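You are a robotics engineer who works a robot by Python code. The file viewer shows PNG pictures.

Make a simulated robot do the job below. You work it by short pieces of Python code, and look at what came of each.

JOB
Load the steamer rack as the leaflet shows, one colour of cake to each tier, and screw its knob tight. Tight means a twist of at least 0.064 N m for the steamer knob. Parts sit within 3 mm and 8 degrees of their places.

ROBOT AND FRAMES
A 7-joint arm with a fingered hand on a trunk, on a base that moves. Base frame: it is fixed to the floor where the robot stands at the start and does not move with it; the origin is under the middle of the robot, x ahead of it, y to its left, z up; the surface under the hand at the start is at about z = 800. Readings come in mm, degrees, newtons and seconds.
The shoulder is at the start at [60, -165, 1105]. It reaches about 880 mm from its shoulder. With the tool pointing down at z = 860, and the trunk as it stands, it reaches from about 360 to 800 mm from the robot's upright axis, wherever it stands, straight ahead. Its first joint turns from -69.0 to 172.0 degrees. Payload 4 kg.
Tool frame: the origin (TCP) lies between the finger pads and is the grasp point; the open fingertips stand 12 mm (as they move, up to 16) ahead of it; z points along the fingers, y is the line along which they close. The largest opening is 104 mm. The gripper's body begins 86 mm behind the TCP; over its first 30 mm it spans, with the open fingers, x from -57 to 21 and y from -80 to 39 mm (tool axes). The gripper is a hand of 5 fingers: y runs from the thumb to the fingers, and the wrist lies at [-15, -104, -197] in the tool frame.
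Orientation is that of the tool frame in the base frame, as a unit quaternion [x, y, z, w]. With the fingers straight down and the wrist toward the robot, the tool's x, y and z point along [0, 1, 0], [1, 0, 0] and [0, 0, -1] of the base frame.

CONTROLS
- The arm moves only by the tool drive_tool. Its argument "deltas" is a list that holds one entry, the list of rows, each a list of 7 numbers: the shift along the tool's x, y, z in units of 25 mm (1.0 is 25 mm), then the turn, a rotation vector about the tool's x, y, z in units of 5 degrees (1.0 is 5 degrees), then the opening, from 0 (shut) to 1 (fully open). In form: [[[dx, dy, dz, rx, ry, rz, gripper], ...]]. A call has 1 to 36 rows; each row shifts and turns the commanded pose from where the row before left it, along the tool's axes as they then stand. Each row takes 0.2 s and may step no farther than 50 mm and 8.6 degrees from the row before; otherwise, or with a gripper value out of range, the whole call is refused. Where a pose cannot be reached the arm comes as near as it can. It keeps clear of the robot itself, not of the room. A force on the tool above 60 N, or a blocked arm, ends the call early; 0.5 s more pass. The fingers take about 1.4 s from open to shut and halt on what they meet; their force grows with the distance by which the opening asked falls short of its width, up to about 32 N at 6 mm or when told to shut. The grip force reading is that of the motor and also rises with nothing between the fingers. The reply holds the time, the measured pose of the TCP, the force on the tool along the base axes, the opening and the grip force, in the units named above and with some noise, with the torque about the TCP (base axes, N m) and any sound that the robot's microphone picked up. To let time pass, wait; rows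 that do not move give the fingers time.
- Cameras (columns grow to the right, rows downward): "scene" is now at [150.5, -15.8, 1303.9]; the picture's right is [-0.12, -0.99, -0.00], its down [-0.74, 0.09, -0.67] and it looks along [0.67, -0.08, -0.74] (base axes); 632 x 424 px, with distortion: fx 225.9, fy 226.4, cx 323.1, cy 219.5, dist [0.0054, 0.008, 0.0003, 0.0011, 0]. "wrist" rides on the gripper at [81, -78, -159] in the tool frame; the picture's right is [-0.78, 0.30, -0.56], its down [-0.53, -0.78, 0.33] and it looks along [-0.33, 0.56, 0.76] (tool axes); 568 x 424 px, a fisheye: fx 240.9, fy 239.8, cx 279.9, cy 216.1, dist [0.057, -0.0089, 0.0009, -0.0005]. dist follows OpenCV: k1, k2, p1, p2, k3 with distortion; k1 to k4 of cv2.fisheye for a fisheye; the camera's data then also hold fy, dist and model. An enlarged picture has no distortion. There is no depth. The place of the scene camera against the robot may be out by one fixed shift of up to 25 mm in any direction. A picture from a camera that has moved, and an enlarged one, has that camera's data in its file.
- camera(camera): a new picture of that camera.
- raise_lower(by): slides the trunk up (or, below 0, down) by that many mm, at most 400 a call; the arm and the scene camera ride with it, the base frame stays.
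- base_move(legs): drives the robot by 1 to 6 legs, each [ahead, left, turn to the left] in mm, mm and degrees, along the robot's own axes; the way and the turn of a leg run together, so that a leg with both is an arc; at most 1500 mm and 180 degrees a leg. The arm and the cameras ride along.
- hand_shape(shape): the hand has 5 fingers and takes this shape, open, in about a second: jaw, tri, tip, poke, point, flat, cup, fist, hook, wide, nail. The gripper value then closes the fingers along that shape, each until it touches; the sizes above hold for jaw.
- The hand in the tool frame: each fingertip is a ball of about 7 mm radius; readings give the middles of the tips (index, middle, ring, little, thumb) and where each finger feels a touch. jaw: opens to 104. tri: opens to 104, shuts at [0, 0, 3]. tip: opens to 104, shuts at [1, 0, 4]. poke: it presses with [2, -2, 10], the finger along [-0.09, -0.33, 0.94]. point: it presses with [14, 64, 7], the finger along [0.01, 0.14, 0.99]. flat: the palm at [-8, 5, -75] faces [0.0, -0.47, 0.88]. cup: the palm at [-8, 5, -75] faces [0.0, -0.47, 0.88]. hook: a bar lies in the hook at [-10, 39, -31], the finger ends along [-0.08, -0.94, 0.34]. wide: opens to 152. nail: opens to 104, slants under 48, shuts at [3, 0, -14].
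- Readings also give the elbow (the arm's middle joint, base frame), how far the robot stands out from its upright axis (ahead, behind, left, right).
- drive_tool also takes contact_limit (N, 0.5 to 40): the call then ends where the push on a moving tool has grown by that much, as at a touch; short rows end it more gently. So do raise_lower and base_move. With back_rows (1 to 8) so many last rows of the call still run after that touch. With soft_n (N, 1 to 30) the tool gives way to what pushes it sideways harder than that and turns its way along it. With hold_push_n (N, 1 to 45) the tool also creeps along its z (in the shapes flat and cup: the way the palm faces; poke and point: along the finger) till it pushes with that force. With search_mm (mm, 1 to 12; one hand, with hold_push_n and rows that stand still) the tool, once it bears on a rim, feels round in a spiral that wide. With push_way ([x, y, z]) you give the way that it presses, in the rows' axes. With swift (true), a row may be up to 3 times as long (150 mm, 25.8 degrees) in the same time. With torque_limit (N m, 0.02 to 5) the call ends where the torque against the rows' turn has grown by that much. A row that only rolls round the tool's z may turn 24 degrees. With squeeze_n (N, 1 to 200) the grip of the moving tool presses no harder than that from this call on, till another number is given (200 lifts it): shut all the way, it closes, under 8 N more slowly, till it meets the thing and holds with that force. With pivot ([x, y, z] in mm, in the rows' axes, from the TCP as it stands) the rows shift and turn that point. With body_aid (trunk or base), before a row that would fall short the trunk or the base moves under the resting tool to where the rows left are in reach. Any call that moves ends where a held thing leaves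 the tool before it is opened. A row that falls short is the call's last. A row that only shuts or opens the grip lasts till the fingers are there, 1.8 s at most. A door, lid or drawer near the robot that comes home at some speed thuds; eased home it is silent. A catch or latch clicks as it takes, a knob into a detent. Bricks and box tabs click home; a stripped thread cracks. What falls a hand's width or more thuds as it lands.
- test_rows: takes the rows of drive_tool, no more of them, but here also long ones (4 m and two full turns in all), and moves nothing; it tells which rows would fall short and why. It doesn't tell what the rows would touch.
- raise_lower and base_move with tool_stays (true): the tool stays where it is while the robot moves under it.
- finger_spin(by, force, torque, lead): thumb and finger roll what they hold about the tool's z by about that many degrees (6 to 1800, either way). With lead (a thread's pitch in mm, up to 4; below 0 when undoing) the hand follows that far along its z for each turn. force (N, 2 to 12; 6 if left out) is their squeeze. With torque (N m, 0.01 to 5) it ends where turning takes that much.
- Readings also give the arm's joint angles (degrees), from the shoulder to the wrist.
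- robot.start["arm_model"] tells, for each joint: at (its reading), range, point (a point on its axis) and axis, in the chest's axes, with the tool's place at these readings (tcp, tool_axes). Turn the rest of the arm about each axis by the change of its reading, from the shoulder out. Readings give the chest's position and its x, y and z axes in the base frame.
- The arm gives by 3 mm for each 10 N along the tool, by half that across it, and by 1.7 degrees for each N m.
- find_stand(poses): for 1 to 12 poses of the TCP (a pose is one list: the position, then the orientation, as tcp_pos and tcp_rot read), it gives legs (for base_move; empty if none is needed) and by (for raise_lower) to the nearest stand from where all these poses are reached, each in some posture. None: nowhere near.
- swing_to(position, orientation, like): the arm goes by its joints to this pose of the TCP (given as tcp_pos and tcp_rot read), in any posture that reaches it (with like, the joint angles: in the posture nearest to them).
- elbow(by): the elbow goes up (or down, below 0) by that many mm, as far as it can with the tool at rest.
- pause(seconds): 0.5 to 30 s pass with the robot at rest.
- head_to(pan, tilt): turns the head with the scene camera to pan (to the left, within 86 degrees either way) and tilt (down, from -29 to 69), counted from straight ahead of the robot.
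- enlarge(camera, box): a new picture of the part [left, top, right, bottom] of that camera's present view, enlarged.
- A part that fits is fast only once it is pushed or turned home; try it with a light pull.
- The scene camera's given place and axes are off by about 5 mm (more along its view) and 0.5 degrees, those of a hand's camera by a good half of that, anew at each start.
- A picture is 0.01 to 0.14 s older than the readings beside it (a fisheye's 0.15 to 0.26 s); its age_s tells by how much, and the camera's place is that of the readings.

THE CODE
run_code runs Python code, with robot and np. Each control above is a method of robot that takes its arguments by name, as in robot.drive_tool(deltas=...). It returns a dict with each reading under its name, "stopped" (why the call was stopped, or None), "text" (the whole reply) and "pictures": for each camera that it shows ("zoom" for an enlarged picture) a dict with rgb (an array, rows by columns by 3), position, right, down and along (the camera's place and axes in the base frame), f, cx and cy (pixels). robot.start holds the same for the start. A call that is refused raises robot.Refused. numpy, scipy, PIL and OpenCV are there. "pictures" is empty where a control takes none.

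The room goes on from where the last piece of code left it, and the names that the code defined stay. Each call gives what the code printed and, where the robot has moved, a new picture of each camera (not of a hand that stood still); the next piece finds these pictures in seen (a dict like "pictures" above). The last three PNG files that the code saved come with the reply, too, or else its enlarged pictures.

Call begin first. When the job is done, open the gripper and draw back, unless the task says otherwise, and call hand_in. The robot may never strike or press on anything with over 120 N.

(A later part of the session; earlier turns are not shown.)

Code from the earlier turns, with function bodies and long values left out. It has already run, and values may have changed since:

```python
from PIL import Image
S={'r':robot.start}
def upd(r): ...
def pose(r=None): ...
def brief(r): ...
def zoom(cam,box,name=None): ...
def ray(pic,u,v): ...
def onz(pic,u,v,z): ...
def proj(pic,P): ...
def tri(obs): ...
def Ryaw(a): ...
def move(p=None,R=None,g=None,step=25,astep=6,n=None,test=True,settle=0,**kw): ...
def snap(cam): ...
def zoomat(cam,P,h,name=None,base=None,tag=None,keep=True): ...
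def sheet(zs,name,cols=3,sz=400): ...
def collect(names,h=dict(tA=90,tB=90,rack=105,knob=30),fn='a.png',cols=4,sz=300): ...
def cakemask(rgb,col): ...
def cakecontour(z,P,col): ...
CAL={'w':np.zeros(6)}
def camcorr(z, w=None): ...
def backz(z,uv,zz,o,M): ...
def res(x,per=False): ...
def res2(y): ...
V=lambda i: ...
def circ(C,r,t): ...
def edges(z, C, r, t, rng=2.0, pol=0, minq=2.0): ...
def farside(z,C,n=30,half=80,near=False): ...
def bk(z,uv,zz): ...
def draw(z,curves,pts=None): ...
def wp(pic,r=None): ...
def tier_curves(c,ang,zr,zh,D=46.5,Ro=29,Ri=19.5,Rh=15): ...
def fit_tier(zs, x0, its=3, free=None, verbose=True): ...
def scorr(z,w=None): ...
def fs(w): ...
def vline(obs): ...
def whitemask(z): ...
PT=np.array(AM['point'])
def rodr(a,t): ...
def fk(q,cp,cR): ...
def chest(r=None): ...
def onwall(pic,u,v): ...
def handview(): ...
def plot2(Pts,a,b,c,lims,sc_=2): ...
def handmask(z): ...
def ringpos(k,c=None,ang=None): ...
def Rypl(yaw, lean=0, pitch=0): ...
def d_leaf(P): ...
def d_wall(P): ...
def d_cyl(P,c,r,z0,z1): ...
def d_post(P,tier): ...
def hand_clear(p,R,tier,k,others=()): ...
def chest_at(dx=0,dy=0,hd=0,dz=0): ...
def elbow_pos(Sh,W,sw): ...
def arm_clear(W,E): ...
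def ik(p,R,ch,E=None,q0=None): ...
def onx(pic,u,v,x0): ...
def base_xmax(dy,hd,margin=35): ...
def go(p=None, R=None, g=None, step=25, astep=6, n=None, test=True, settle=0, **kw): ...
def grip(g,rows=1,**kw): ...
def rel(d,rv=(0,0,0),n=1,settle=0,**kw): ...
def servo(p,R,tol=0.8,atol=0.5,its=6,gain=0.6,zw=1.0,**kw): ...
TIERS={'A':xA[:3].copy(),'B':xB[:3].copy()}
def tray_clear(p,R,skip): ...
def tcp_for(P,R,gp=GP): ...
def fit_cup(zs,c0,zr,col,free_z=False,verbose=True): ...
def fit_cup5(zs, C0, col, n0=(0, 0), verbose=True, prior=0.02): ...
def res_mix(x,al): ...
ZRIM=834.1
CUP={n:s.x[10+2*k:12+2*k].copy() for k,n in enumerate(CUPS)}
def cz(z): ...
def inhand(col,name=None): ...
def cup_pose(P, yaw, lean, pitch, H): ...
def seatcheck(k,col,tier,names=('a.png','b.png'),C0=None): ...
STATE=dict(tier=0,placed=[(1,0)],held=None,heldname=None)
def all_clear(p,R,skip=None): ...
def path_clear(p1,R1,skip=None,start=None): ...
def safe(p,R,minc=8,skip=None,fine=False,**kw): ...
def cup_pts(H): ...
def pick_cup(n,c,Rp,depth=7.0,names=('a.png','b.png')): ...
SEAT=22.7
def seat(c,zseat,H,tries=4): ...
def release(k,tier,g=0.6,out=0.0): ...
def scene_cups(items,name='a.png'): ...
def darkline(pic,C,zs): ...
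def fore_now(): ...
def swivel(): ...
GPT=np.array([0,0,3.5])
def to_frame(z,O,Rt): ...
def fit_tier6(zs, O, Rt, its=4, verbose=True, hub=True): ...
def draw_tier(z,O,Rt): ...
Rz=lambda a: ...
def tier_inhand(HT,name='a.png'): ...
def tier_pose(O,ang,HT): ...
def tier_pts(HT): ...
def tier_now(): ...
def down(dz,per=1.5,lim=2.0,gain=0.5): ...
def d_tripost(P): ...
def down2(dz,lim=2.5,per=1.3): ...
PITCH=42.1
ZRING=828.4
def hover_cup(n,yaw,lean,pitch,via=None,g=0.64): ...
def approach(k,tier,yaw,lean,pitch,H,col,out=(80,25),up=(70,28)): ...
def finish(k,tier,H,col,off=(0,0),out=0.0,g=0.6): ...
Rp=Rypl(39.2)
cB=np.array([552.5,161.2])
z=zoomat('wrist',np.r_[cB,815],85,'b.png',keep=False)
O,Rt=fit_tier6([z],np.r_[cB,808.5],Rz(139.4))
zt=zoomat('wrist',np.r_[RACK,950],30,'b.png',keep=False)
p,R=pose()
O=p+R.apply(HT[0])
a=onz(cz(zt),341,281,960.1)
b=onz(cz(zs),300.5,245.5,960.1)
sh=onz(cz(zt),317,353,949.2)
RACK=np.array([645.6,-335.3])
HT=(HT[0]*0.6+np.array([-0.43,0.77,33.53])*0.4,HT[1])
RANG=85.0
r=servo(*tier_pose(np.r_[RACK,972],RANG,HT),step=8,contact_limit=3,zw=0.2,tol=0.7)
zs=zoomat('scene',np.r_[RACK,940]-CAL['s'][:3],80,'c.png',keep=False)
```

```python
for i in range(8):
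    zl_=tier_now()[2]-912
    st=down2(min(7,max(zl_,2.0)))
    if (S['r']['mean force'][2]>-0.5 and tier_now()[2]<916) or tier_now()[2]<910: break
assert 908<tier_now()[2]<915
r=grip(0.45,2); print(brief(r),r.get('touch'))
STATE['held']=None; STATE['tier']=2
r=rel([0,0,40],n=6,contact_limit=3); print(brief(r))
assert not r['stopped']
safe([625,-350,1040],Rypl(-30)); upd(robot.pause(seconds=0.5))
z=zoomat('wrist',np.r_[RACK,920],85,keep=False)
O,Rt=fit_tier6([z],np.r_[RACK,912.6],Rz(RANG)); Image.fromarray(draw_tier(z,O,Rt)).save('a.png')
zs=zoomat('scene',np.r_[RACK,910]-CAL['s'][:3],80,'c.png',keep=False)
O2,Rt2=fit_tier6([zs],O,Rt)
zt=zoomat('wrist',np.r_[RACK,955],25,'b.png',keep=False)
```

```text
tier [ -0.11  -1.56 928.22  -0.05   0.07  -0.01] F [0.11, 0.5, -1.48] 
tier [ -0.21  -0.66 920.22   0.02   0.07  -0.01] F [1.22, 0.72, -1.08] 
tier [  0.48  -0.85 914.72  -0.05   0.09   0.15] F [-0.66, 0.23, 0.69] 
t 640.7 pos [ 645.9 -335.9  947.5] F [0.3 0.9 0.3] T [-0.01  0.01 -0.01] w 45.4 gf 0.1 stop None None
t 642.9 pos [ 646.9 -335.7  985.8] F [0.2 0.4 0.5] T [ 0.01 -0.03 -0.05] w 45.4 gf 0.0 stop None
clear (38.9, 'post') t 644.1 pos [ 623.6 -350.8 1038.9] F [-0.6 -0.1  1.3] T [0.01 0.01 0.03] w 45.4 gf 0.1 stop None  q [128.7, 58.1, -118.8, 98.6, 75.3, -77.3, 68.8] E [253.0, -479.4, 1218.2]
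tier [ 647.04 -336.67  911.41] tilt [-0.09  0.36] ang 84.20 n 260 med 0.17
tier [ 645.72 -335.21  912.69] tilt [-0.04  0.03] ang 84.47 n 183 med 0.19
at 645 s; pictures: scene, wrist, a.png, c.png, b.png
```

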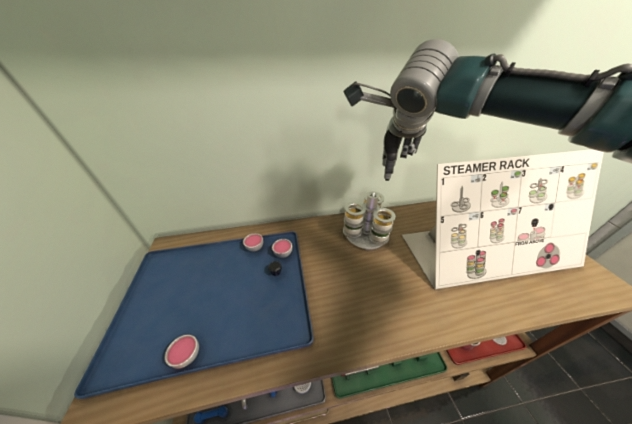

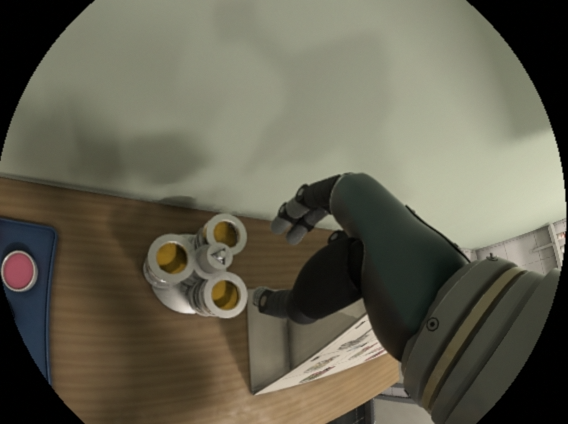

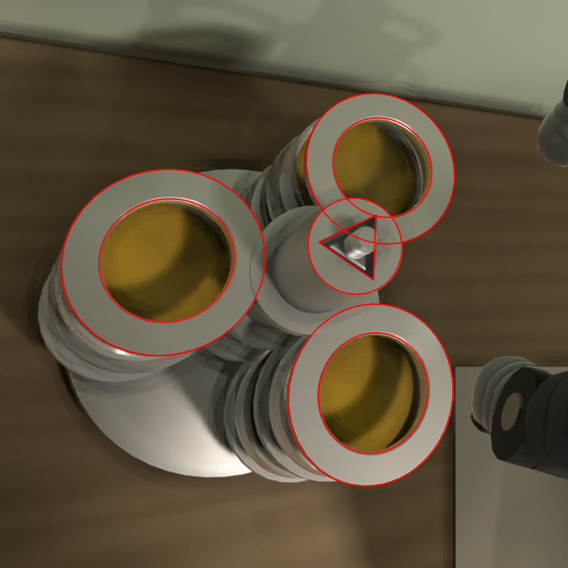

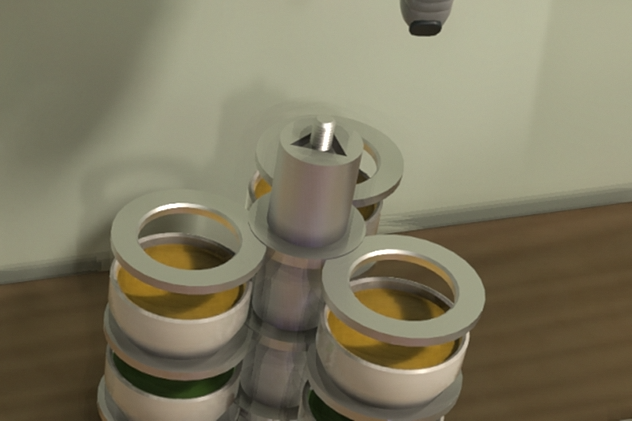

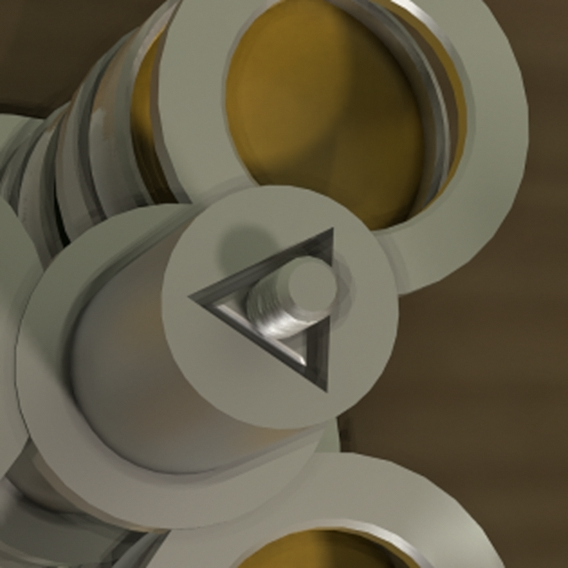

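```python
RACK=np.array([645.8,-335.4]); RANG=84.4
zc_=ZRING+2*PITCH+19.3
for yaw in (-5,10):
    for lean in (5,10,15): print('L',yaw,lean,hand_clear(np.r_[ringpos(0),zc_],Rypl(yaw,lean),2,0,[1,2]))
for yaw,lean,pitch in [(30,-3,0),(40,-3,0),(50,-3,0),(60,-3,0),(50,-3,3),(60,-3,3)]:
    p=np.r_[ringpos(2),zc_]; R=Rypl(yaw,lean,pitch); W=p+R.apply([-15,-104,-197]); print('B',yaw,pitch,hand_clear(p,R,2,2,[0,1]))
    o=[]
    for dz in (0,80,150):
        ch=chest_at(33,-33,0,dz); Sh=ch[0]+ch[1]@PT[1]
        o.append((dz,round(np.linalg.norm(W-Sh)),[None if elbow_pos(Sh,W,sw) is None else round(arm_clear(W,elbow_pos(Sh,W,sw))) for sw in (55,80)]))
    print('    ',o)
for n in ('p1','p2','p3'):
    print(n,' '.join('%d:%d%s'%(yaw,*tray_clear(np.r_[CUP[n],ZRIM-3.5],Rypl(yaw,0,0),n)) for yaw in range(-60,91,15)))
```

```text
L -5 5 {'post': 13.3, 'wall': 47.9, 'leaf': 118.8, 'cup1': 35.6, 'cup2': 28.8, 'wwall': 165.2, 'wleaf': 119.6}
L -5 10 {'post': 16.5, 'wall': 47.9, 'leaf': 129.4, 'cup1': 35.3, 'cup2': 29.2, 'wwall': 164.7, 'wleaf': 134.8}
L -5 15 {'post': 19.8, 'wall': 47.8, 'leaf': 138.8, 'cup1': 35.1, 'cup2': 28.6, 'wwall': 164.3, 'wleaf': 149.9}
L 10 5 {'post': 15.2, 'wall': 47.8, 'leaf': 104.2, 'cup1': 24.9, 'cup2': 30.9, 'wwall': 163.0, 'wleaf': 95.0}
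L 10 10 {'post': 18.4, 'wall': 48.6, 'leaf': 117.1, 'cup1': 24.7, 'cup2': 35.0, 'wwall': 167.0, 'wleaf': 110.3}
L 10 15 {'post': 21.5, 'wall': 49.3, 'leaf': 129.5, 'cup1': 24.4, 'cup2': 39.1, 'wwall': 171.0, 'wleaf': 125.3}
B 30 0 {'post': 22.0, 'wall': 13.8, 'leaf': 34.0, 'cup0': 45.1, 'cup1': 17.9, 'wwall': 96.9, 'wleaf': 14.3}
     [(0, 566, [26, 19]), (80, 568, [29, 23]), (150, 580, [32, 26])]
B 40 0 {'post': 28.2, 'wall': 18.5, 'leaf': 35.8, 'cup0': 37.8, 'cup1': 24.7, 'wwall': 82.1, 'wleaf': 21.7}
     [(0, 584, [26, 19]), (80, 586, [30, 24]), (150, 597, [33, 27])]
B 50 0 {'post': 33.9, 'wall': 16.6, 'leaf': 37.6, 'cup0': 30.0, 'cup1': 31.7, 'wwall': 65.6, 'wleaf': 32.4}
     [(0, 602, [29, 20]), (80, 605, [34, 26]), (150, 615, [37, 31])]
B 60 0 {'post': 31.1, 'wall': 15.1, 'leaf': 36.7, 'cup0': 22.6, 'cup1': 38.2, 'wwall': 47.8, 'wleaf': 45.6}
     [(0, 621, [30, 19]), (80, 623, [37, 28]), (150, 633, [42, 35])]
B 50 3 {'post': 33.5, 'wall': 14.2, 'leaf': 46.6, 'cup0': 29.6, 'cup1': 31.8, 'wwall': 59.1, 'wleaf': 40.5}
     [(0, 605, [34, 24]), (80, 607, [40, 32]), (150, 617, [44, 37])]
B 60 3 {'post': 30.8, 'wall': 13.4, 'leaf': 44.6, 'cup0': 21.8, 'cup1': 38.2, 'wwall': 42.9, 'wleaf': 52.6}
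     [(0, 622, [35, 24]), (80, 624, [43, 33]), (150, 634, [48, 40])]
p1 -60:65wall -45:66wall -30:74wall -15:87wall 0:107wall 15:133wall 30:157wall 45:149wall 60:143wall 75:138wall 90:136wall
p2 -60:30p3 -45:32p3 -30:37p3 -15:37wall 0:35wall 15:33p3 30:24p3 45:18p3 60:15p3 75:15p3 90:22p3
p3 -60:18knob -45:9knob -30:5knob -15:5knob 0:11knob 15:20knob 30:13p2 45:7p2 60:4p2 75:3p2 90:9p2
at 645 s; pictures: none, as the robot has not moved
```

```python
c,Rp=hover_cup('p3',15,-3,3,via=[([590,-200,1010],Rypl(0,0)),([610,-90,960],Rypl(15,-3,3))])
H=pick_cup('p3',c,Rp)
```

```text
pick clearance (21, 'knob')
clear (57.7, 'leaf') t 646.5 pos [ 587.2 -198.8 1010.3] F [ 0.  -0.8  1. ] T [0.   0.04 0.01] w 67.2 gf 0.0 stop None  q [126.2, 52.4, -116.5, 112.4, 78.1, -65.4, 62.6] E [277.0, -457.2, 1228.5]
clear (97.7, 'wall') t 648.0 pos [610.2 -89.2 962.7] F [0.3 1.1 0.2] T [-0.02 -0.01  0.  ] w 67.2 gf 0.1 stop None  q [115.4, 38.9, -112.6, 103.6, 82.0, -55.1, 55.1] E [347.0, -395.8, 1216.7]
clear (63.5, 'p3') t 649.8 pos [638.5 -76.1 908. ] F [-0.2 -0.5  0. ] T [-0.02  0.   -0.03] w 67.2 gf 0.1 stop None  q [109.1, 34.4, -115.0, 98.0, 76.2, -50.0, 58.0] E [371.9, -374.5, 1188.6]
clear (25.6, 'p3') t 652.6 pos [636.4 -76.6 867. ] F [-0.4 -0.6  0.7] T [ 0.03  0.03 -0.01] w 67.2 gf 0.0 stop None (array([ 0.75, -0.37, -0.51]), 0.16, 1) q [105.0, 33.9, -117.0, 97.8, 71.0, -46.6, 60.8] E [376.9, -374.6, 1176.1]
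cup [635.01 -76.08 834.1 ] med 0.13
[635.72 -76.03]
t 653.8 pos [635.7 -76.1 849.2] F [-0.2 -0.1 -0.3] T [ 0.02  0.01 -0.02] w 67.2 gf 0.0 stop None
t 660.8 pos [635.5 -76.7 830.8] F [ 0.1 -1.1 -0.9] T [0.02 0.02 0.01] w 67.2 gf 0.1 stop None (array([ 0.31, -0.43,  0.19]), 0.35, 5)
cup [636.01 -75.8  834.1 ] med 0.15
t 662.8 pos [635.6 -76.8 830.7] F [0.1 0.2 0.2] T [0.   0.01 0.  ] w 46.5 gf 5.9 stop None [[8.8, 29.0, 4.2], [-9.0, 28.6, 3.5], [-25.2, -6.4, -63.0], [-35.9, -7.9, -67.2], [0.0, -34.7, 2.8]] [[7.8, 23.7, 3.9], [-7.6, 24.1, 3.7], None, None, [0.1, -28.8, 2.3]]
t 664.2 pos [634.7 -76.7 859.8] F [ 0.5 -0.1 -0.5] T [ 0.   -0.04  0.  ] w 46.4 gf 6.4 stop None
t 665.3 pos [633.6 -77.2 891.7] F [ 0.  -0.6 -0.2] T [-0.04 -0.02  0.02] w 46.4 gf 6.1 stop None
cup5 [631.76 -76.49 896.03   1.39  -1.12] med 0.06
in hand [ 1.26 -1.73 -4.09] [ 0.02 -0.03 -1.  ]
[[8.3, 23.6, 4.5], [-8.0, 23.7, 4.0], None, None, [1.5, -29.3, 2.0]] [-0.27, -0.19, -0.52]
at 666 s; pictures: scene, wrist, a.png, b.png
```

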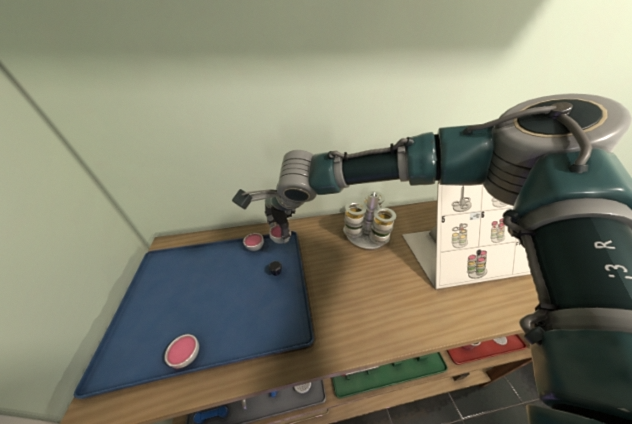

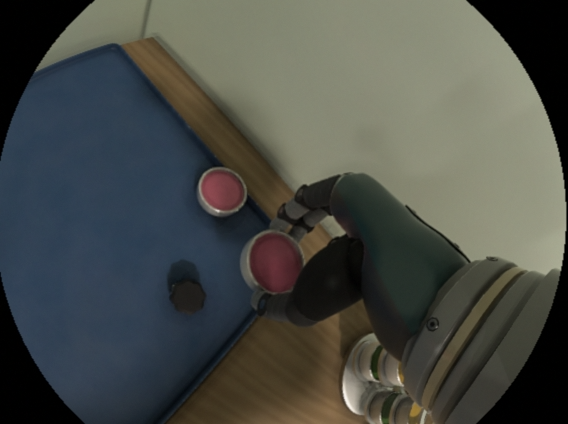

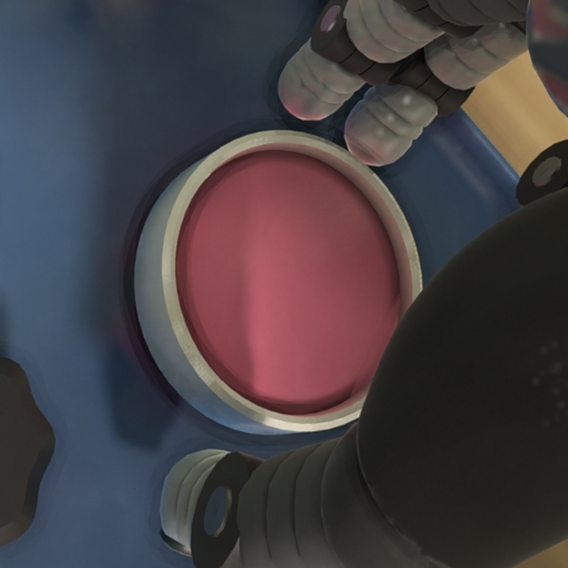

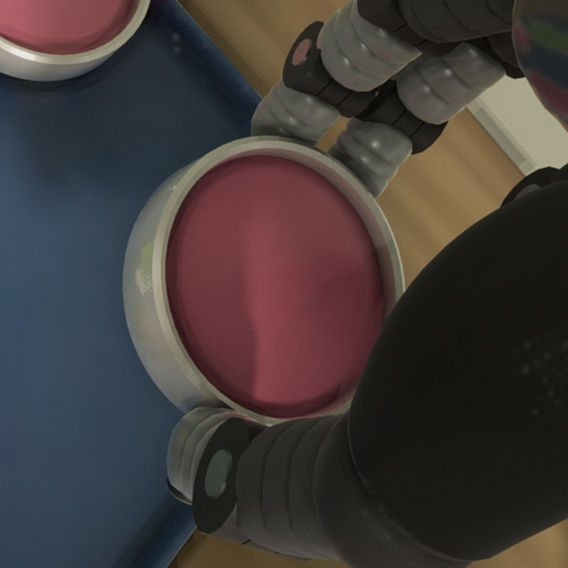

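```python
def blend(H,lean,pitch):
    n=Rypl(0,lean,pitch).inv().apply([0,0,1])+H[1]; return (H[0],n/np.linalg.norm(n))
H=blend(H,-3,3)
c=ringpos(2); rad=(c-RACK)/46; zs_=ZRING+2*PITCH+SEAT
safe(*cup_pose([625,-140,1030],45,-3,3,H))
safe(*cup_pose(np.r_[c+rad*1.5,1025],56,-3,3,H)); print(fore_now(),swivel())
upd(robot.pause(seconds=0.5))
z=zoomat('wrist',np.r_[RACK,920],85,keep=False); O,Rt=fit_tier6([z],np.r_[RACK,912.6],Rz(RANG))
safe(*cup_pose(np.r_[c+rad*1.5,975],56,-3,3,H),minc=4,step=10,contact_limit=3); print(fore_now(),swivel())
assert fore_now()>50
safe(*cup_pose(np.r_[c+rad*0.5,zs_+14],56,-3,3,H),minc=2,fine=True,step=6,contact_limit=3,zw=0.2,its=3,tol=1.0); print(fore_now(),swivel())
p,R=pose(); x,y=seatcheck(2,'p',2,C0=p+R.apply(H[0]))
```

```text
clear (51.8, 'knob') t 667.5 pos [ 626.4 -139.3 1025.6] F [ 0.9 -0.8 -0.8] T [-0.01  0.02 -0.04] w 46.3 gf 6.5 stop None  q [113.7, 45.1, -103.8, 89.9, 109.8, -58.7, -1.7] E [328.1, -422.6, 1201.1]
clear (11.7, 'wall') t 670.6 pos [ 686.  -362.7 1019.5] F [-0.4  0.  -0.7] T [ 0.02 -0.01  0.01] w 46.3 gf 6.3 stop None  q [104.6, 46.4, -95.5, 46.8, 122.5, -82.1, -54.2] E [337.3, -429.6, 1164.7]
96.0 90
tier [ 644.5  -333.89  912.13] tilt [-0.33 -0.18] ang 84.38 n 231 med 0.14
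clear (10.8, 'post') t 673.5 pos [ 686.1 -362.1  971.4] F [0.  0.1 0.2] T [0.   0.01 0.03] w 46.3 gf 5.7 stop None  q [99.0, 48.7, -95.0, 50.3, 123.4, -76.5, -56.4] E [329.0, -436.9, 1142.9]
53.0 89
clear (4.8, 'post') t 679.0 pos [ 685.2 -361.2  946.6] F [ 0.  -0.3 -1.2] T [-0.01 -0.02  0.01] w 46.3 gf 5.5 stop None (array([-0.19,  0.59,  1.51]), 0.24, 3) q [96.4, 49.6, -94.4, 52.5, 122.2, -74.0, -56.2] E [324.3, -441.6, 1134.2]
33.3 87
[ 645.39 -334.53   84.34  912.99   46.     29.1    19.3 ] n 115 med 0.12
cup5 [ 682.84 -362.01  952.05    1.87    0.6 ] med 0.06
cup - ring [ 0.07 -0.66 39.07]
at 679 s; pictures: scene, wrist, a.png, b.png
```

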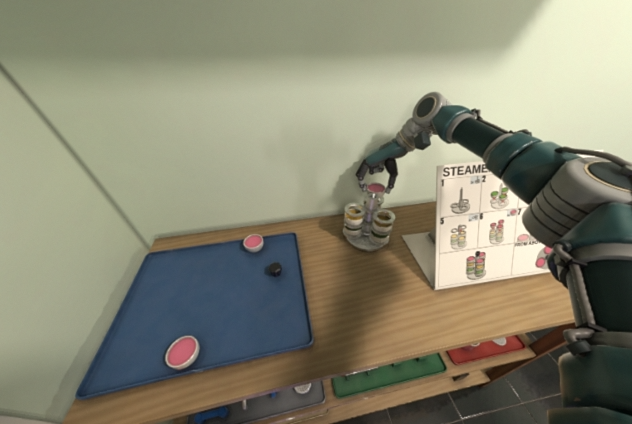

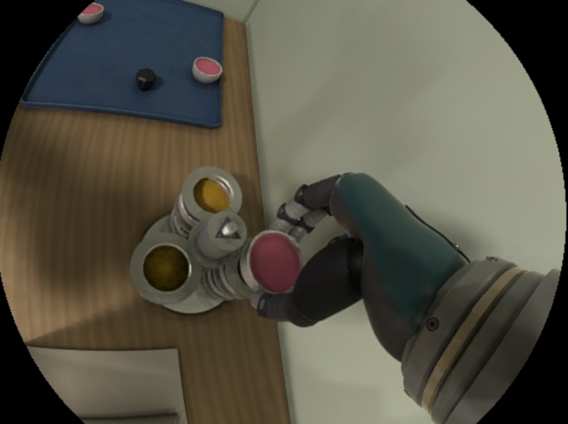

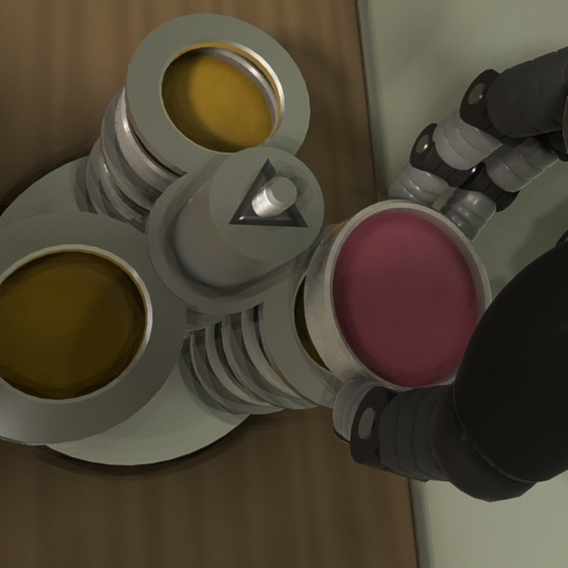

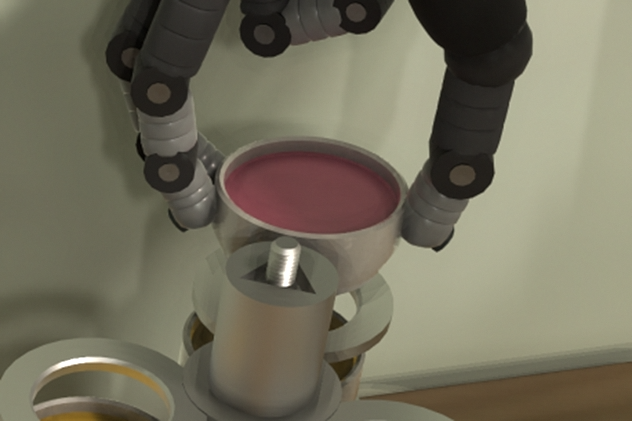

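```python
finish(2,2,H,'p',off=(-0.3,0.7),g=0.6); print(fore_now())
p,R=pose(); safe(p+[-3,0,55],R,minc=6,step=15,contact_limit=4)
zs=zoomat('scene',np.r_[RACK,930]-CAL['s'][:3],80,'c.png',keep=False); fit_cup5([zs],np.r_[ringpos(2),zs_],'p',prior=0.3)
```

```text
seat 0 rim-target [-0.6  -0.89  0.5 ] F [0.01, -0.02, 0.9] free
cup5 [ 681.85 -362.61  937.09    1.57    0.2 ] med 0.06
t 686.0 pos [ 684.2 -361.7  931.3] F [0.8 0.7 0. ] T [-0.01 -0.01 -0.01] w 62.8 gf 0.0 stop None None
t 687.4 pos [ 683.7 -361.8  953.2] F [-0.2 -0.1  0.2] T [-0.01 -0.02  0.  ] w 62.8 gf 0.1 stop None
cup5 [ 681.91 -361.65  936.59    0.01   -0.04] med 0.07
[ 683.2  -362.18] 935.3000000000001
37.9
clear (15.1, 'wall') t 690.6 pos [ 680.6 -360.6 1008. ] F [-0.1 -0.2 -0.4] T [ 0.03 -0.01 -0.03] w 62.8 gf 0.0 stop None  q [101.3, 49.1, -92.3, 51.7, 120.5, -79.9, -53.0] E [328.8, -439.8, 1158.7]
cup5 [ 683.15 -362.22  936.26    0.72    0.02] med 0.37
at 691 s; pictures: scene, wrist, a.png, b.png, c.png
```

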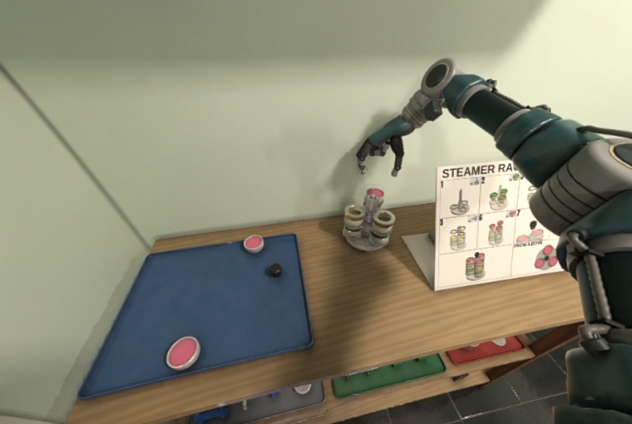

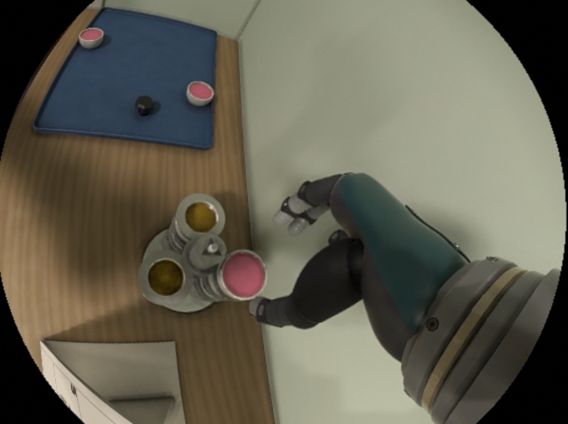

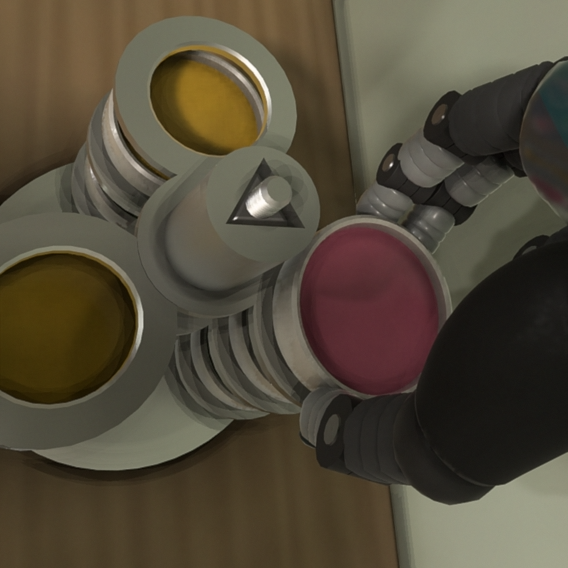

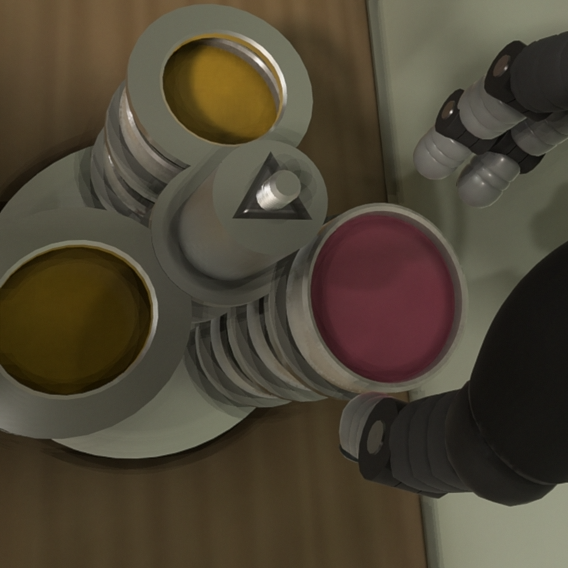

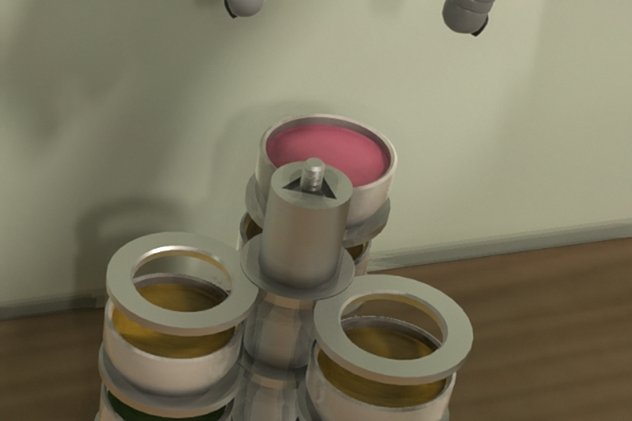

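```python
c,Rp=hover_cup('p2',8,10,0,via=[([630,-200,1020],Rypl(35,0)),([640,-40,970],Rypl(8,10))])
H=blend(pick_cup('p2',c,Rp),10,0)
safe(*cup_pose([650,-100,1000],6,10,0,H))
x,y=approach(0,2,6,10,0,H,'p',out=(60,15),up=(70,35))
```

```text
pick clearance (36, 'wall')
clear (20.8, 'wall') t 692.7 pos [ 632.7 -200.2 1020.5] F [ 0.9 -0.9 -0.3] T [-0.01  0.01  0.01] w 66.4 gf 0.1 stop None  q [110.9, 53.5, -99.4, 94.0, 99.1, -59.7, 6.0] E [299.5, -461.3, 1180.1]
clear (73.5, 'wall') t 694.5 pos [637.3 -37.9 970.1] F [ 0.4 -0.1  0.7] T [0.   0.01 0.03] w 66.4 gf 0.1 stop None  q [111.9, 23.5, -107.7, 96.5, 70.2, -71.7, 66.7] E [391.2, -317.3, 1219.7]
clear (36.5, 'wall') t 695.8 pos [680.8  -3.2 907.8] F [-1.5  0.1  0.1] T [0.03 0.   0.01] w 66.4 gf 0.1 stop None  q [104.4, 15.0, -110.0, 83.5, 66.9, -66.3, 65.7] E [417.1, -268.3, 1178.0]
clear (26.0, 'p2') t 699.4 pos [680.    1.  867.9] F [ 0.5 -0.4  0.2] T [ 0.02 -0.01  0.01] w 66.4 gf 0.1 stop None (array([ 0.49, -0.35,  0.45]), 0.24, 2) q [100.8, 13.7, -112.0, 82.7, 63.3, -63.9, 68.9] E [423.3, -259.0, 1156.1]
cup [680.34   0.27 834.1 ] med 0.17
[679.89   0.79]
t 700.6 pos [679.3  -0.7 849.2] F [ 0.2  0.4 -0.1] T [-0.02  0.01 -0.01] w 66.4 gf 0.0 stop None
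t 709.1 pos [681.3   0.8 831.3] F [-0.8  0.   0.8] T [ 0.01  0.   -0.04] w 66.4 gf 0.1 stop None (array([ 1.5 , -0.21,  0.75]), 0.04, 6)
cup [679.78   0.21 834.1 ] med 0.23
t 710.9 pos [681.3   0.8 831. ] F [ 0.5  0.4 -0.4] T [ 0.   -0.02  0.01] w 47.6 gf 5.7 stop None [[9.0, 30.0, 4.1], [-8.6, 29.5, 4.1], [-25.5, -7.0, -60.7], [-34.8, -7.7, -66.5], [0.5, -34.0, 3.1]] [[8.2, 24.7, 4.0], [-7.4, 24.1, 4.0], None, None, [-0.1, -28.5, 3.0]]
t 712.4 pos [681.3  -0.2 860.7] F [ 0.3  1.  -1. ] T [-0.01 -0.03  0.  ] w 47.6 gf 6.3 stop None
t 713.3 pos [680.2  -0.4 890.6] F [-0.2  0.1 -0.9] T [0.05 0.02 0.02] w 47.6 gf 5.9 stop None
cup5 [679.53  -0.26 894.17  -0.27   0.75] med 0.05
in hand [-0.49 -0.57 -3.53] [-0.16 -0.01 -0.99]
[[7.8, 23.5, 4.3], [-6.3, 25.2, 3.5], None, None, [-0.5, -27.6, 2.4]] [0.02, 0.11, -0.45]
clear (36.9, 'wall') t 716.1 pos [ 651.7 -102.1  996.5] F [ 0.  -0.1 -1.3] T [-0.02  0.03 -0.03] w 47.6 gf 5.8 stop None  q [114.8, 31.7, -108.2, 96.4, 73.4, -70.3, 59.3] E [367.2, -360.5, 1224.2]
final {'post': 17.6, 'wall': 47.3, 'leaf': 120.2, 'cup2': 33.5, 'wwall': 165.5, 'wleaf': 115.4}
clear (45.0, 'wall') t 717.8 pos [ 658.5 -227.6 1000.2] F [ 0.6  0.  -0.2] T [ 0.03 -0.02 -0.02] w 47.6 gf 5.6 stop None  q [116.3, 47.2, -110.3, 97.0, 74.6, -66.3, 44.8] E [311.4, -431.9, 1209.3]
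clear (21.6, 'post') t 720.7 pos [ 648.1 -274.5  969.1] F [-0.2  0.   0.2] T [ 0.04 -0.01 -0.01] w 47.2 gf 6.1 stop None  q [113.8, 54.1, -111.2, 99.1, 72.3, -63.3, 41.3] E [292.4, -463.9, 1184.9]
clear (6.1, 'post') t 725.9 pos [ 650.8 -288.4  944.3] F [ 0.   0.5 -0.5] T [-0.04  0.05  0.  ] w 47.0 gf 6.3 stop None (array([-0.12,  0.57, -1.43]), 0.31, 3) q [112.3, 55.5, -113.1, 98.8, 70.4, -59.9, 41.2] E [287.8, -467.2, 1176.2]
[ 644.97 -334.73   83.48  912.96   46.     29.1    19.3 ] n 78 med 0.21
cup5 [ 648.43 -286.91  950.27    0.72    1.24] med 0.1
cup - ring [-1.76  2.12 37.31]
at 726 s; pictures: scene, wrist, a.png, b.png
```

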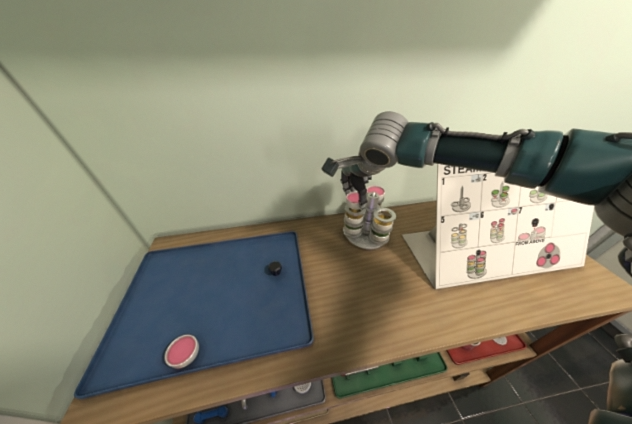

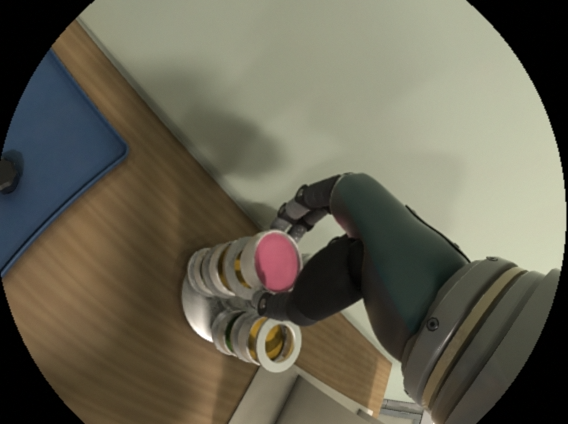

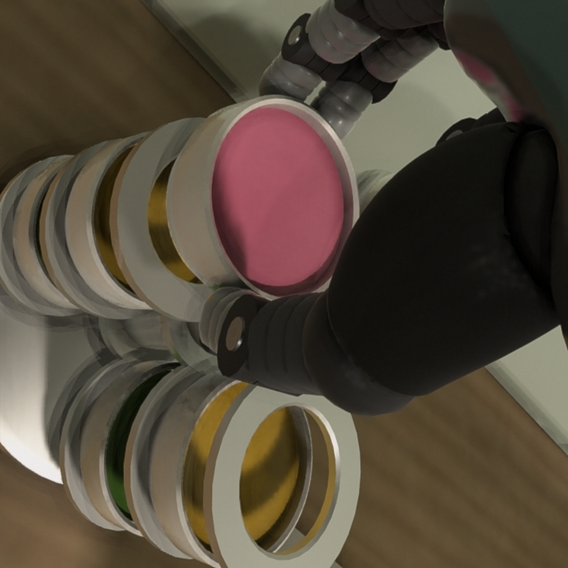

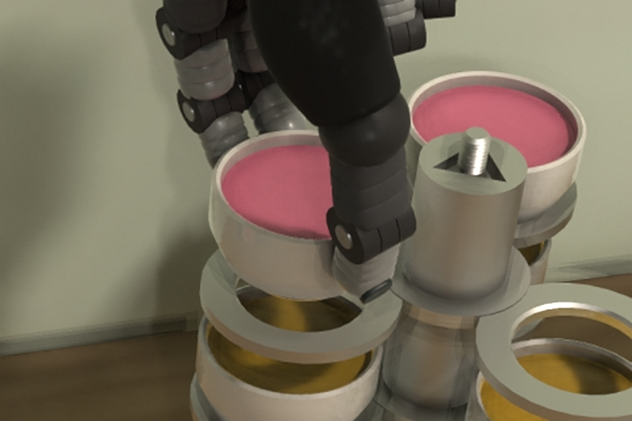

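```python
finish(0,2,H,'p',off=(0,0.4),out=3)
p,R=pose(); safe(p+[0,20,40],R,minc=6)
c,Rp=hover_cup('p1',25,-4,0,via=[([580,-80,990],Rypl(20,0)),([470,100,940],Rypl(25,-4))])
H=blend(pick_cup('p1',c,Rp,names=(None,'c.png')),-4,0)
```

```text
seat 0 rim-target [0.66 1.37 1.37] F [-0.04, 0.05, 0.61] free
 seat 1 rim-target [-0.64 -0.72 -0.63] F [-0.28, -0.14, 1.13] touch
cup5 [ 649.44 -289.87  934.67   -0.42    3.23] med 0.13
t 734.9 pos [ 650.3 -290.   930.7] F [0.3 0.2 0.9] T [ 0.    0.01 -0.01] w 64.1 gf 0.0 stop None None
t 736.3 pos [ 651.8 -286.5  954.6] F [-0.2  0.2  0.6] T [0.02 0.   0.01] w 64.1 gf 0.0 stop None
cup5 [ 651.16 -290.47  936.42   -0.21    1.58] med 0.11
[ 650.29 -289.62] 935.3000000000001
clear (19.7, 'cup02') t 737.6 pos [ 651.1 -267.3  993.7] F [ 0.5 -0.1  0.7] T [-0.02  0.02  0.  ] w 64.1 gf 0.0 stop None  q [115.0, 53.1, -108.9, 98.3, 74.0, -66.0, 40.4] E [293.4, -459.4, 1188.9]
pick clearance (163, 'wall')
clear (51.6, 'wall') t 739.9 pos [578.6 -81.1 991.1] F [-0.2  0.6  0.3] T [ 0.02 -0.02  0.04] w 67.9 gf 0.0 stop None  q [113.7, 42.4, -104.0, 111.4, 77.3, -61.9, 54.7] E [336.3, -413.0, 1206.6]
clear (101.3, 'p1') t 742.2 pos [468.1 100.7 936.7] F [-0.7 -0.6 -0.5] T [ 0.    0.01 -0.03] w 67.9 gf 0.0 stop None  q [108.8, 17.2, -102.4, 119.0, 64.5, -65.4, 87.6] E [409.7, -280.7, 1206.0]
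clear (65.3, 'p1') t 743.2 pos [423.5 144.6 911.2] F [ 0.2 -0.4  1.1] T [-0.02 -0.03 -0.02] w 67.9 gf 0.0 stop None  q [105.9, 7.2, -102.3, 119.3, 60.3, -70.4, 97.6] E [421.9, -222.7, 1190.1]
clear (26.0, 'p1') t 745.8 pos [426.1 144.3 866.7] F [ 0.6 -0.3  0. ] T [ 0.01 -0.03 -0.04] w 67.9 gf 0.0 stop None (array([ 0.63,  1.04, -0.79]), 0.42, 1) q [101.2, 6.6, -106.9, 118.9, 52.6, -68.8, 100.8] E [427.1, -218.6, 1164.1]
cup [424.72 143.49 834.1 ] med 0.12
[425.64 143.61]
t 746.9 pos [426.  143.1 848. ] F [ 0.4 -0.3 -0.1] T [-0.01 -0.02  0.01] w 67.9 gf 0.0 stop None
t 755.4 pos [425.2 143.3 831.4] F [0.1 0.3 0.4] T [ 0.   -0.01  0.  ] w 67.9 gf 0.0 stop None (array([0.33, 0.11, 0.81]), 0.2, 6)
cup [425.49 142.72 834.1 ] med 0.24
t 757.1 pos [425.2 143.3 831.4] F [0.7 0.2 0.2] T [ 0.01 -0.02  0.01] w 46.2 gf 6.2 stop None [[9.0, 27.9, 3.5], [-8.4, 28.5, 3.9], [-25.4, -7.4, -60.4], [-36.1, -7.1, -65.8], [0.2, -33.5, 2.7]] [[6.5, 24.1, 4.1], [-8.6, 24.7, 3.7], None, None, [-0.6, -29.7, 2.8]]
t 758.6 pos [424.4 143.8 859.7] F [-0.4  0.1 -0.1] T [-0.03  0.01 -0.03] w 46.7 gf 6.0 stop None
t 759.5 pos [425.2 145.  891. ] F [-0.3 -0.4 -0.2] T [-0.02  0.01  0.03] w 46.7 gf 6.1 stop None
cup5 [424.62 142.89 893.83  -0.27  -1.24] med 0.08
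in hand [-1.08 -1.26 -3.21] [ 0.05 -0.02 -1.  ]
[[6.6, 24.1, 3.8], [-7.0, 24.3, 4.5], None, None, [-0.3, -28.9, 3.0]] [0.0, -0.1, -0.53]
at 760 s; pictures: scene, wrist, a.png, b.png, c.png
```

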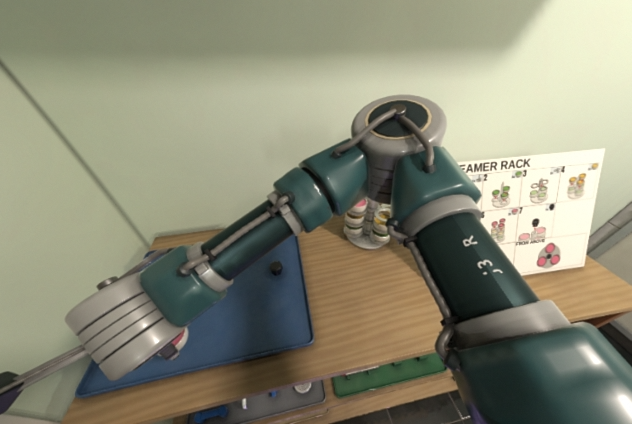

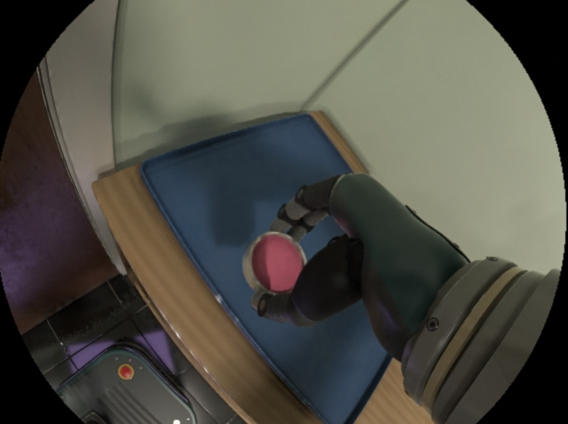

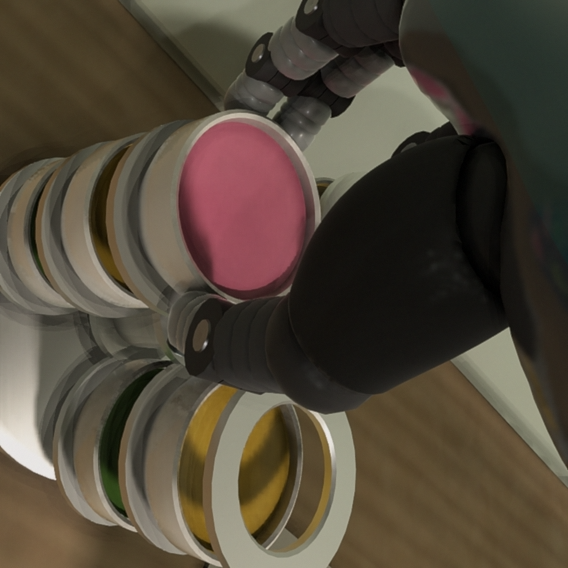

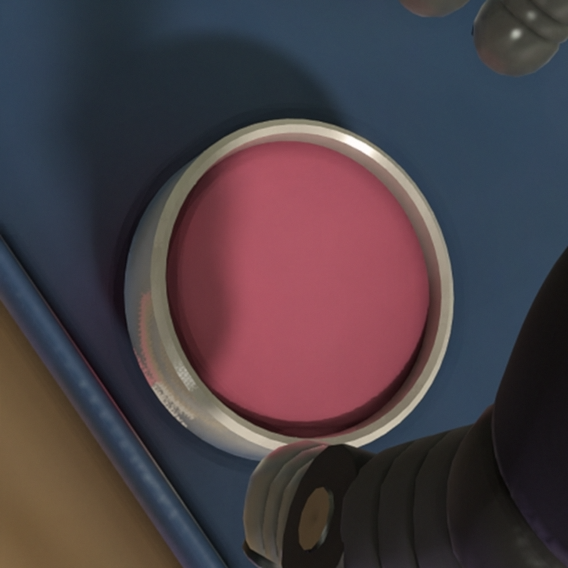

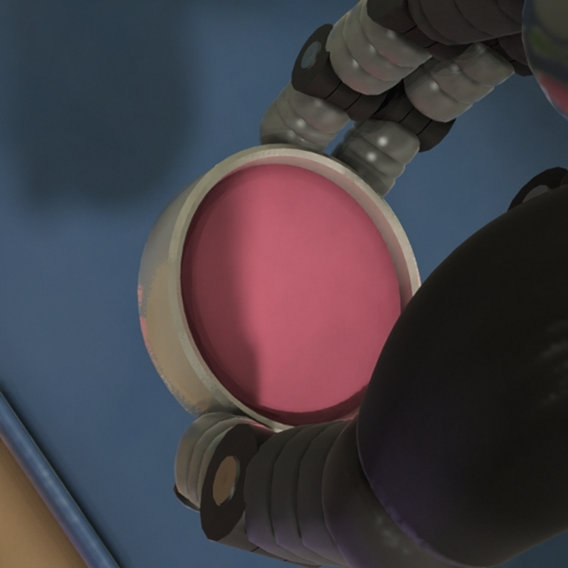

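```python
safe(*cup_pose([520,-100,990],-15,-4,0,H))
safe(*cup_pose([565,-270,1010],-55,-4,0,H))
x,y=approach(1,2,-58,-4,0,H,'p',out=(2,2),up=(55,30))
```

```text
clear (54.4, 'table') t 762.9 pos [ 519.8 -101.1  986.9] F [-0.7  0.9  0.1] T [ 0.01 -0.01 -0.01] w 45.6 gf 6.1 stop None  q [117.1, 41.0, -104.8, 124.8, 71.1, -83.4, 100.8] E [333.5, -408.5, 1221.6]
clear (63.2, 'post') t 765.8 pos [ 568.2 -272.  1006.9] F [ 0.1  0.4 -1.2] T [-0.02 -0.01  0.02] w 46.1 gf 6.3 stop None  q [121.0, 52.2, -110.7, 111.6, 73.6, -97.0, 110.3] E [286.0, -454.5, 1215.0]
final {'post': 29.7, 'wall': 110.3, 'leaf': 35.6, 'cup2': 19.9, 'cup0': 38.1, 'wwall': 183.5, 'wleaf': 119.5}
clear (19.8, 'post') t 767.1 pos [ 602.4 -354.8  986.8] F [-0.4  0.5  0.2] T [ 0.01 -0.01 -0.02] w 46.1 gf 6.3 stop None  q [118.8, 57.4, -114.0, 102.5, 68.0, -91.1, 101.2] E [272.4, -475.4, 1195.5]
clear (7.4, 'post') t 768.6 pos [ 603.8 -353.1  960. ] F [-0.9 -0.4 -0.4] T [ 0.   -0.01 -0.02] w 46.1 gf 6.2 stop None  q [115.9, 57.8, -114.3, 103.1, 66.2, -88.9, 103.2] E [270.0, -476.3, 1182.4]
clear (5.5, 'post') t 774.1 pos [ 603.8 -354.9  945.8] F [ 0.5  0.4 -0.7] T [-0.01 -0.02  0.  ] w 46.1 gf 6.5 stop None (array([-1.21,  0.16, -0.35]), 0.23, 4) q [114.3, 58.1, -114.8, 103.6, 64.3, -87.9, 104.3] E [275.5, -476.9, 1176.3]
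[ 644.73 -335.42   84.45  914.59   46.     29.1    19.3 ] n 67 med 0.36
cup5 [ 601.96 -354.67  948.3    -0.77    1.64] med 0.1
cup - ring [-0.9  -0.21 33.71]
at 774 s; pictures: scene, wrist, a.png, b.png
```

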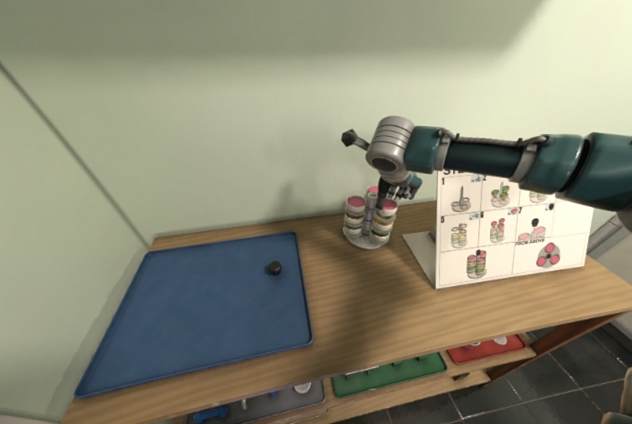

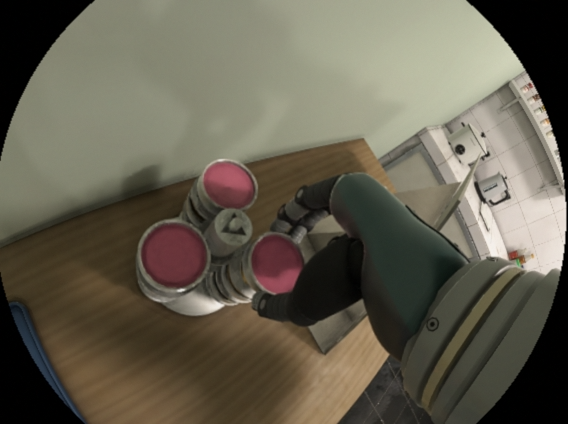

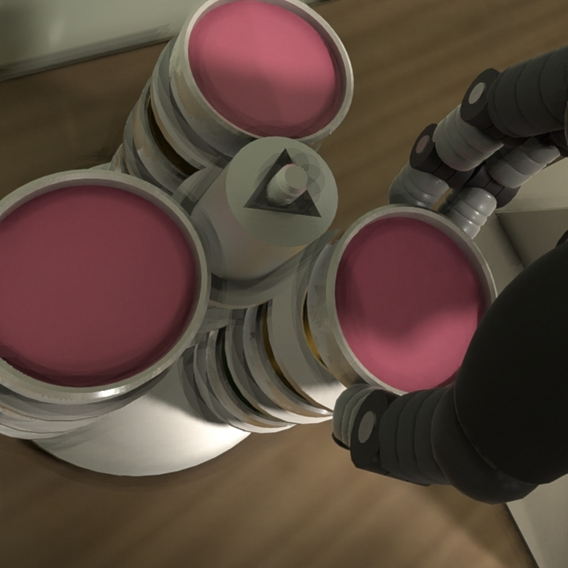

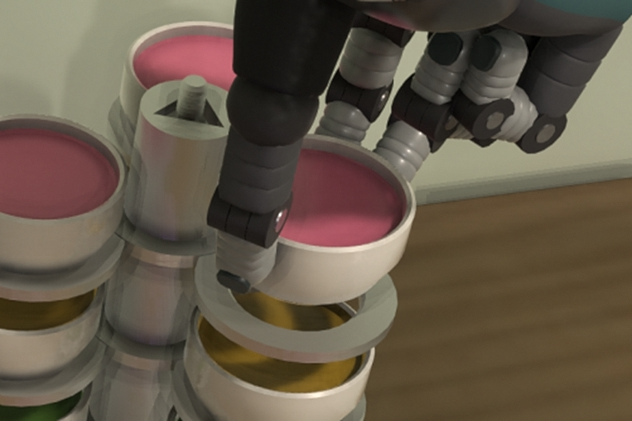

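```python
finish(1,2,H,'p',off=(-0.3,-0.5))
p,R=pose(); safe(p+[0,0,50],R,minc=6)
safe([590,-340,1010],Rypl(-45)); upd(robot.pause(seconds=0.5))
z=zoomat('wrist',np.r_[RACK,930],85,'a.png',keep=False)
for k in (0,1,2): fit_cup5([z],np.r_[ringpos(k),zs_],'p',prior=0.1); print(ringpos(k))
zth=zoomat('wrist',np.r_[RACK,955],18,'b.png',keep=False)
print(proj(cz(zth),[np.r_[RACK,960],np.r_[RACK,950]]))
safe([560,-200,1020],Rypl(-20)); upd(robot.pause(seconds=0.5))
zs=zoomat('scene',np.r_[RACK,900]-CAL['s'][:3],105,'c.png',keep=False)
```

```text
seat 0 rim-target [ 1.03 -0.63  0.54] F [-0.69, -0.05, 0.65] free
cup5 [ 605.01 -356.24  934.99   -0.68    0.95] med 0.12
t 780.6 pos [ 606.5 -356.   932.3] F [ 0.8  0.4 -1.1] T [ 0.01  0.01 -0.02] w 64.6 gf 0.2 stop None None
t 782.1 pos [ 606.  -356.4  953.4] F [ 0.7  0.2 -0.3] T [0. 0. 0.] w 64.6 gf 0.0 stop None
cup5 [ 604.06 -355.38  936.08    0.26    2.01] med 0.08
[ 603.91 -354.4 ] 935.3000000000001
clear (18.3, 'cup12') t 783.5 pos [ 606.8 -356.7 1002.4] F [-0.2  0.3 -0.7] T [0. 0. 0.] w 64.6 gf 0.1 stop None  q [119.9, 56.9, -113.3, 101.0, 68.9, -91.4, 99.2] E [270.1, -472.5, 1196.6]
clear (33.1, 'leaf') t 784.5 pos [ 590.  -338.9 1011.5] F [-0.7 -0.1 -0.6] T [-0.02  0.    0.02] w 64.6 gf 0.2 stop None  q [121.5, 58.8, -111.9, 105.7, 69.7, -90.4, 88.4] E [260.1, -478.4, 1198.2]
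cup5 [ 651.66 -291.51  935.32   -0.38    1.59] med 0.1
[ 650.29 -289.62]
cup5 [ 605.56 -355.82  935.42   -0.42    2.23] med 0.08
[ 603.91 -354.4 ]
cup5 [ 684.   -364.44  935.38    0.02    1.17] med 0.15
[ 683.2  -362.18]
[[317.35 291.07]
 [283.96 318.9 ]]
clear (49.1, 'post') t 786.7 pos [ 558.5 -200.5 1019.6] F [ 0.   1.1 -0.7] T [-0.01  0.02 -0.03] w 64.8 gf 0.1 stop None  q [121.9, 50.8, -107.2, 117.0, 74.1, -85.0, 85.1] E [292.3, -452.4, 1220.2]
at 787 s; pictures: scene, wrist, a.png, b.png, c.png
```

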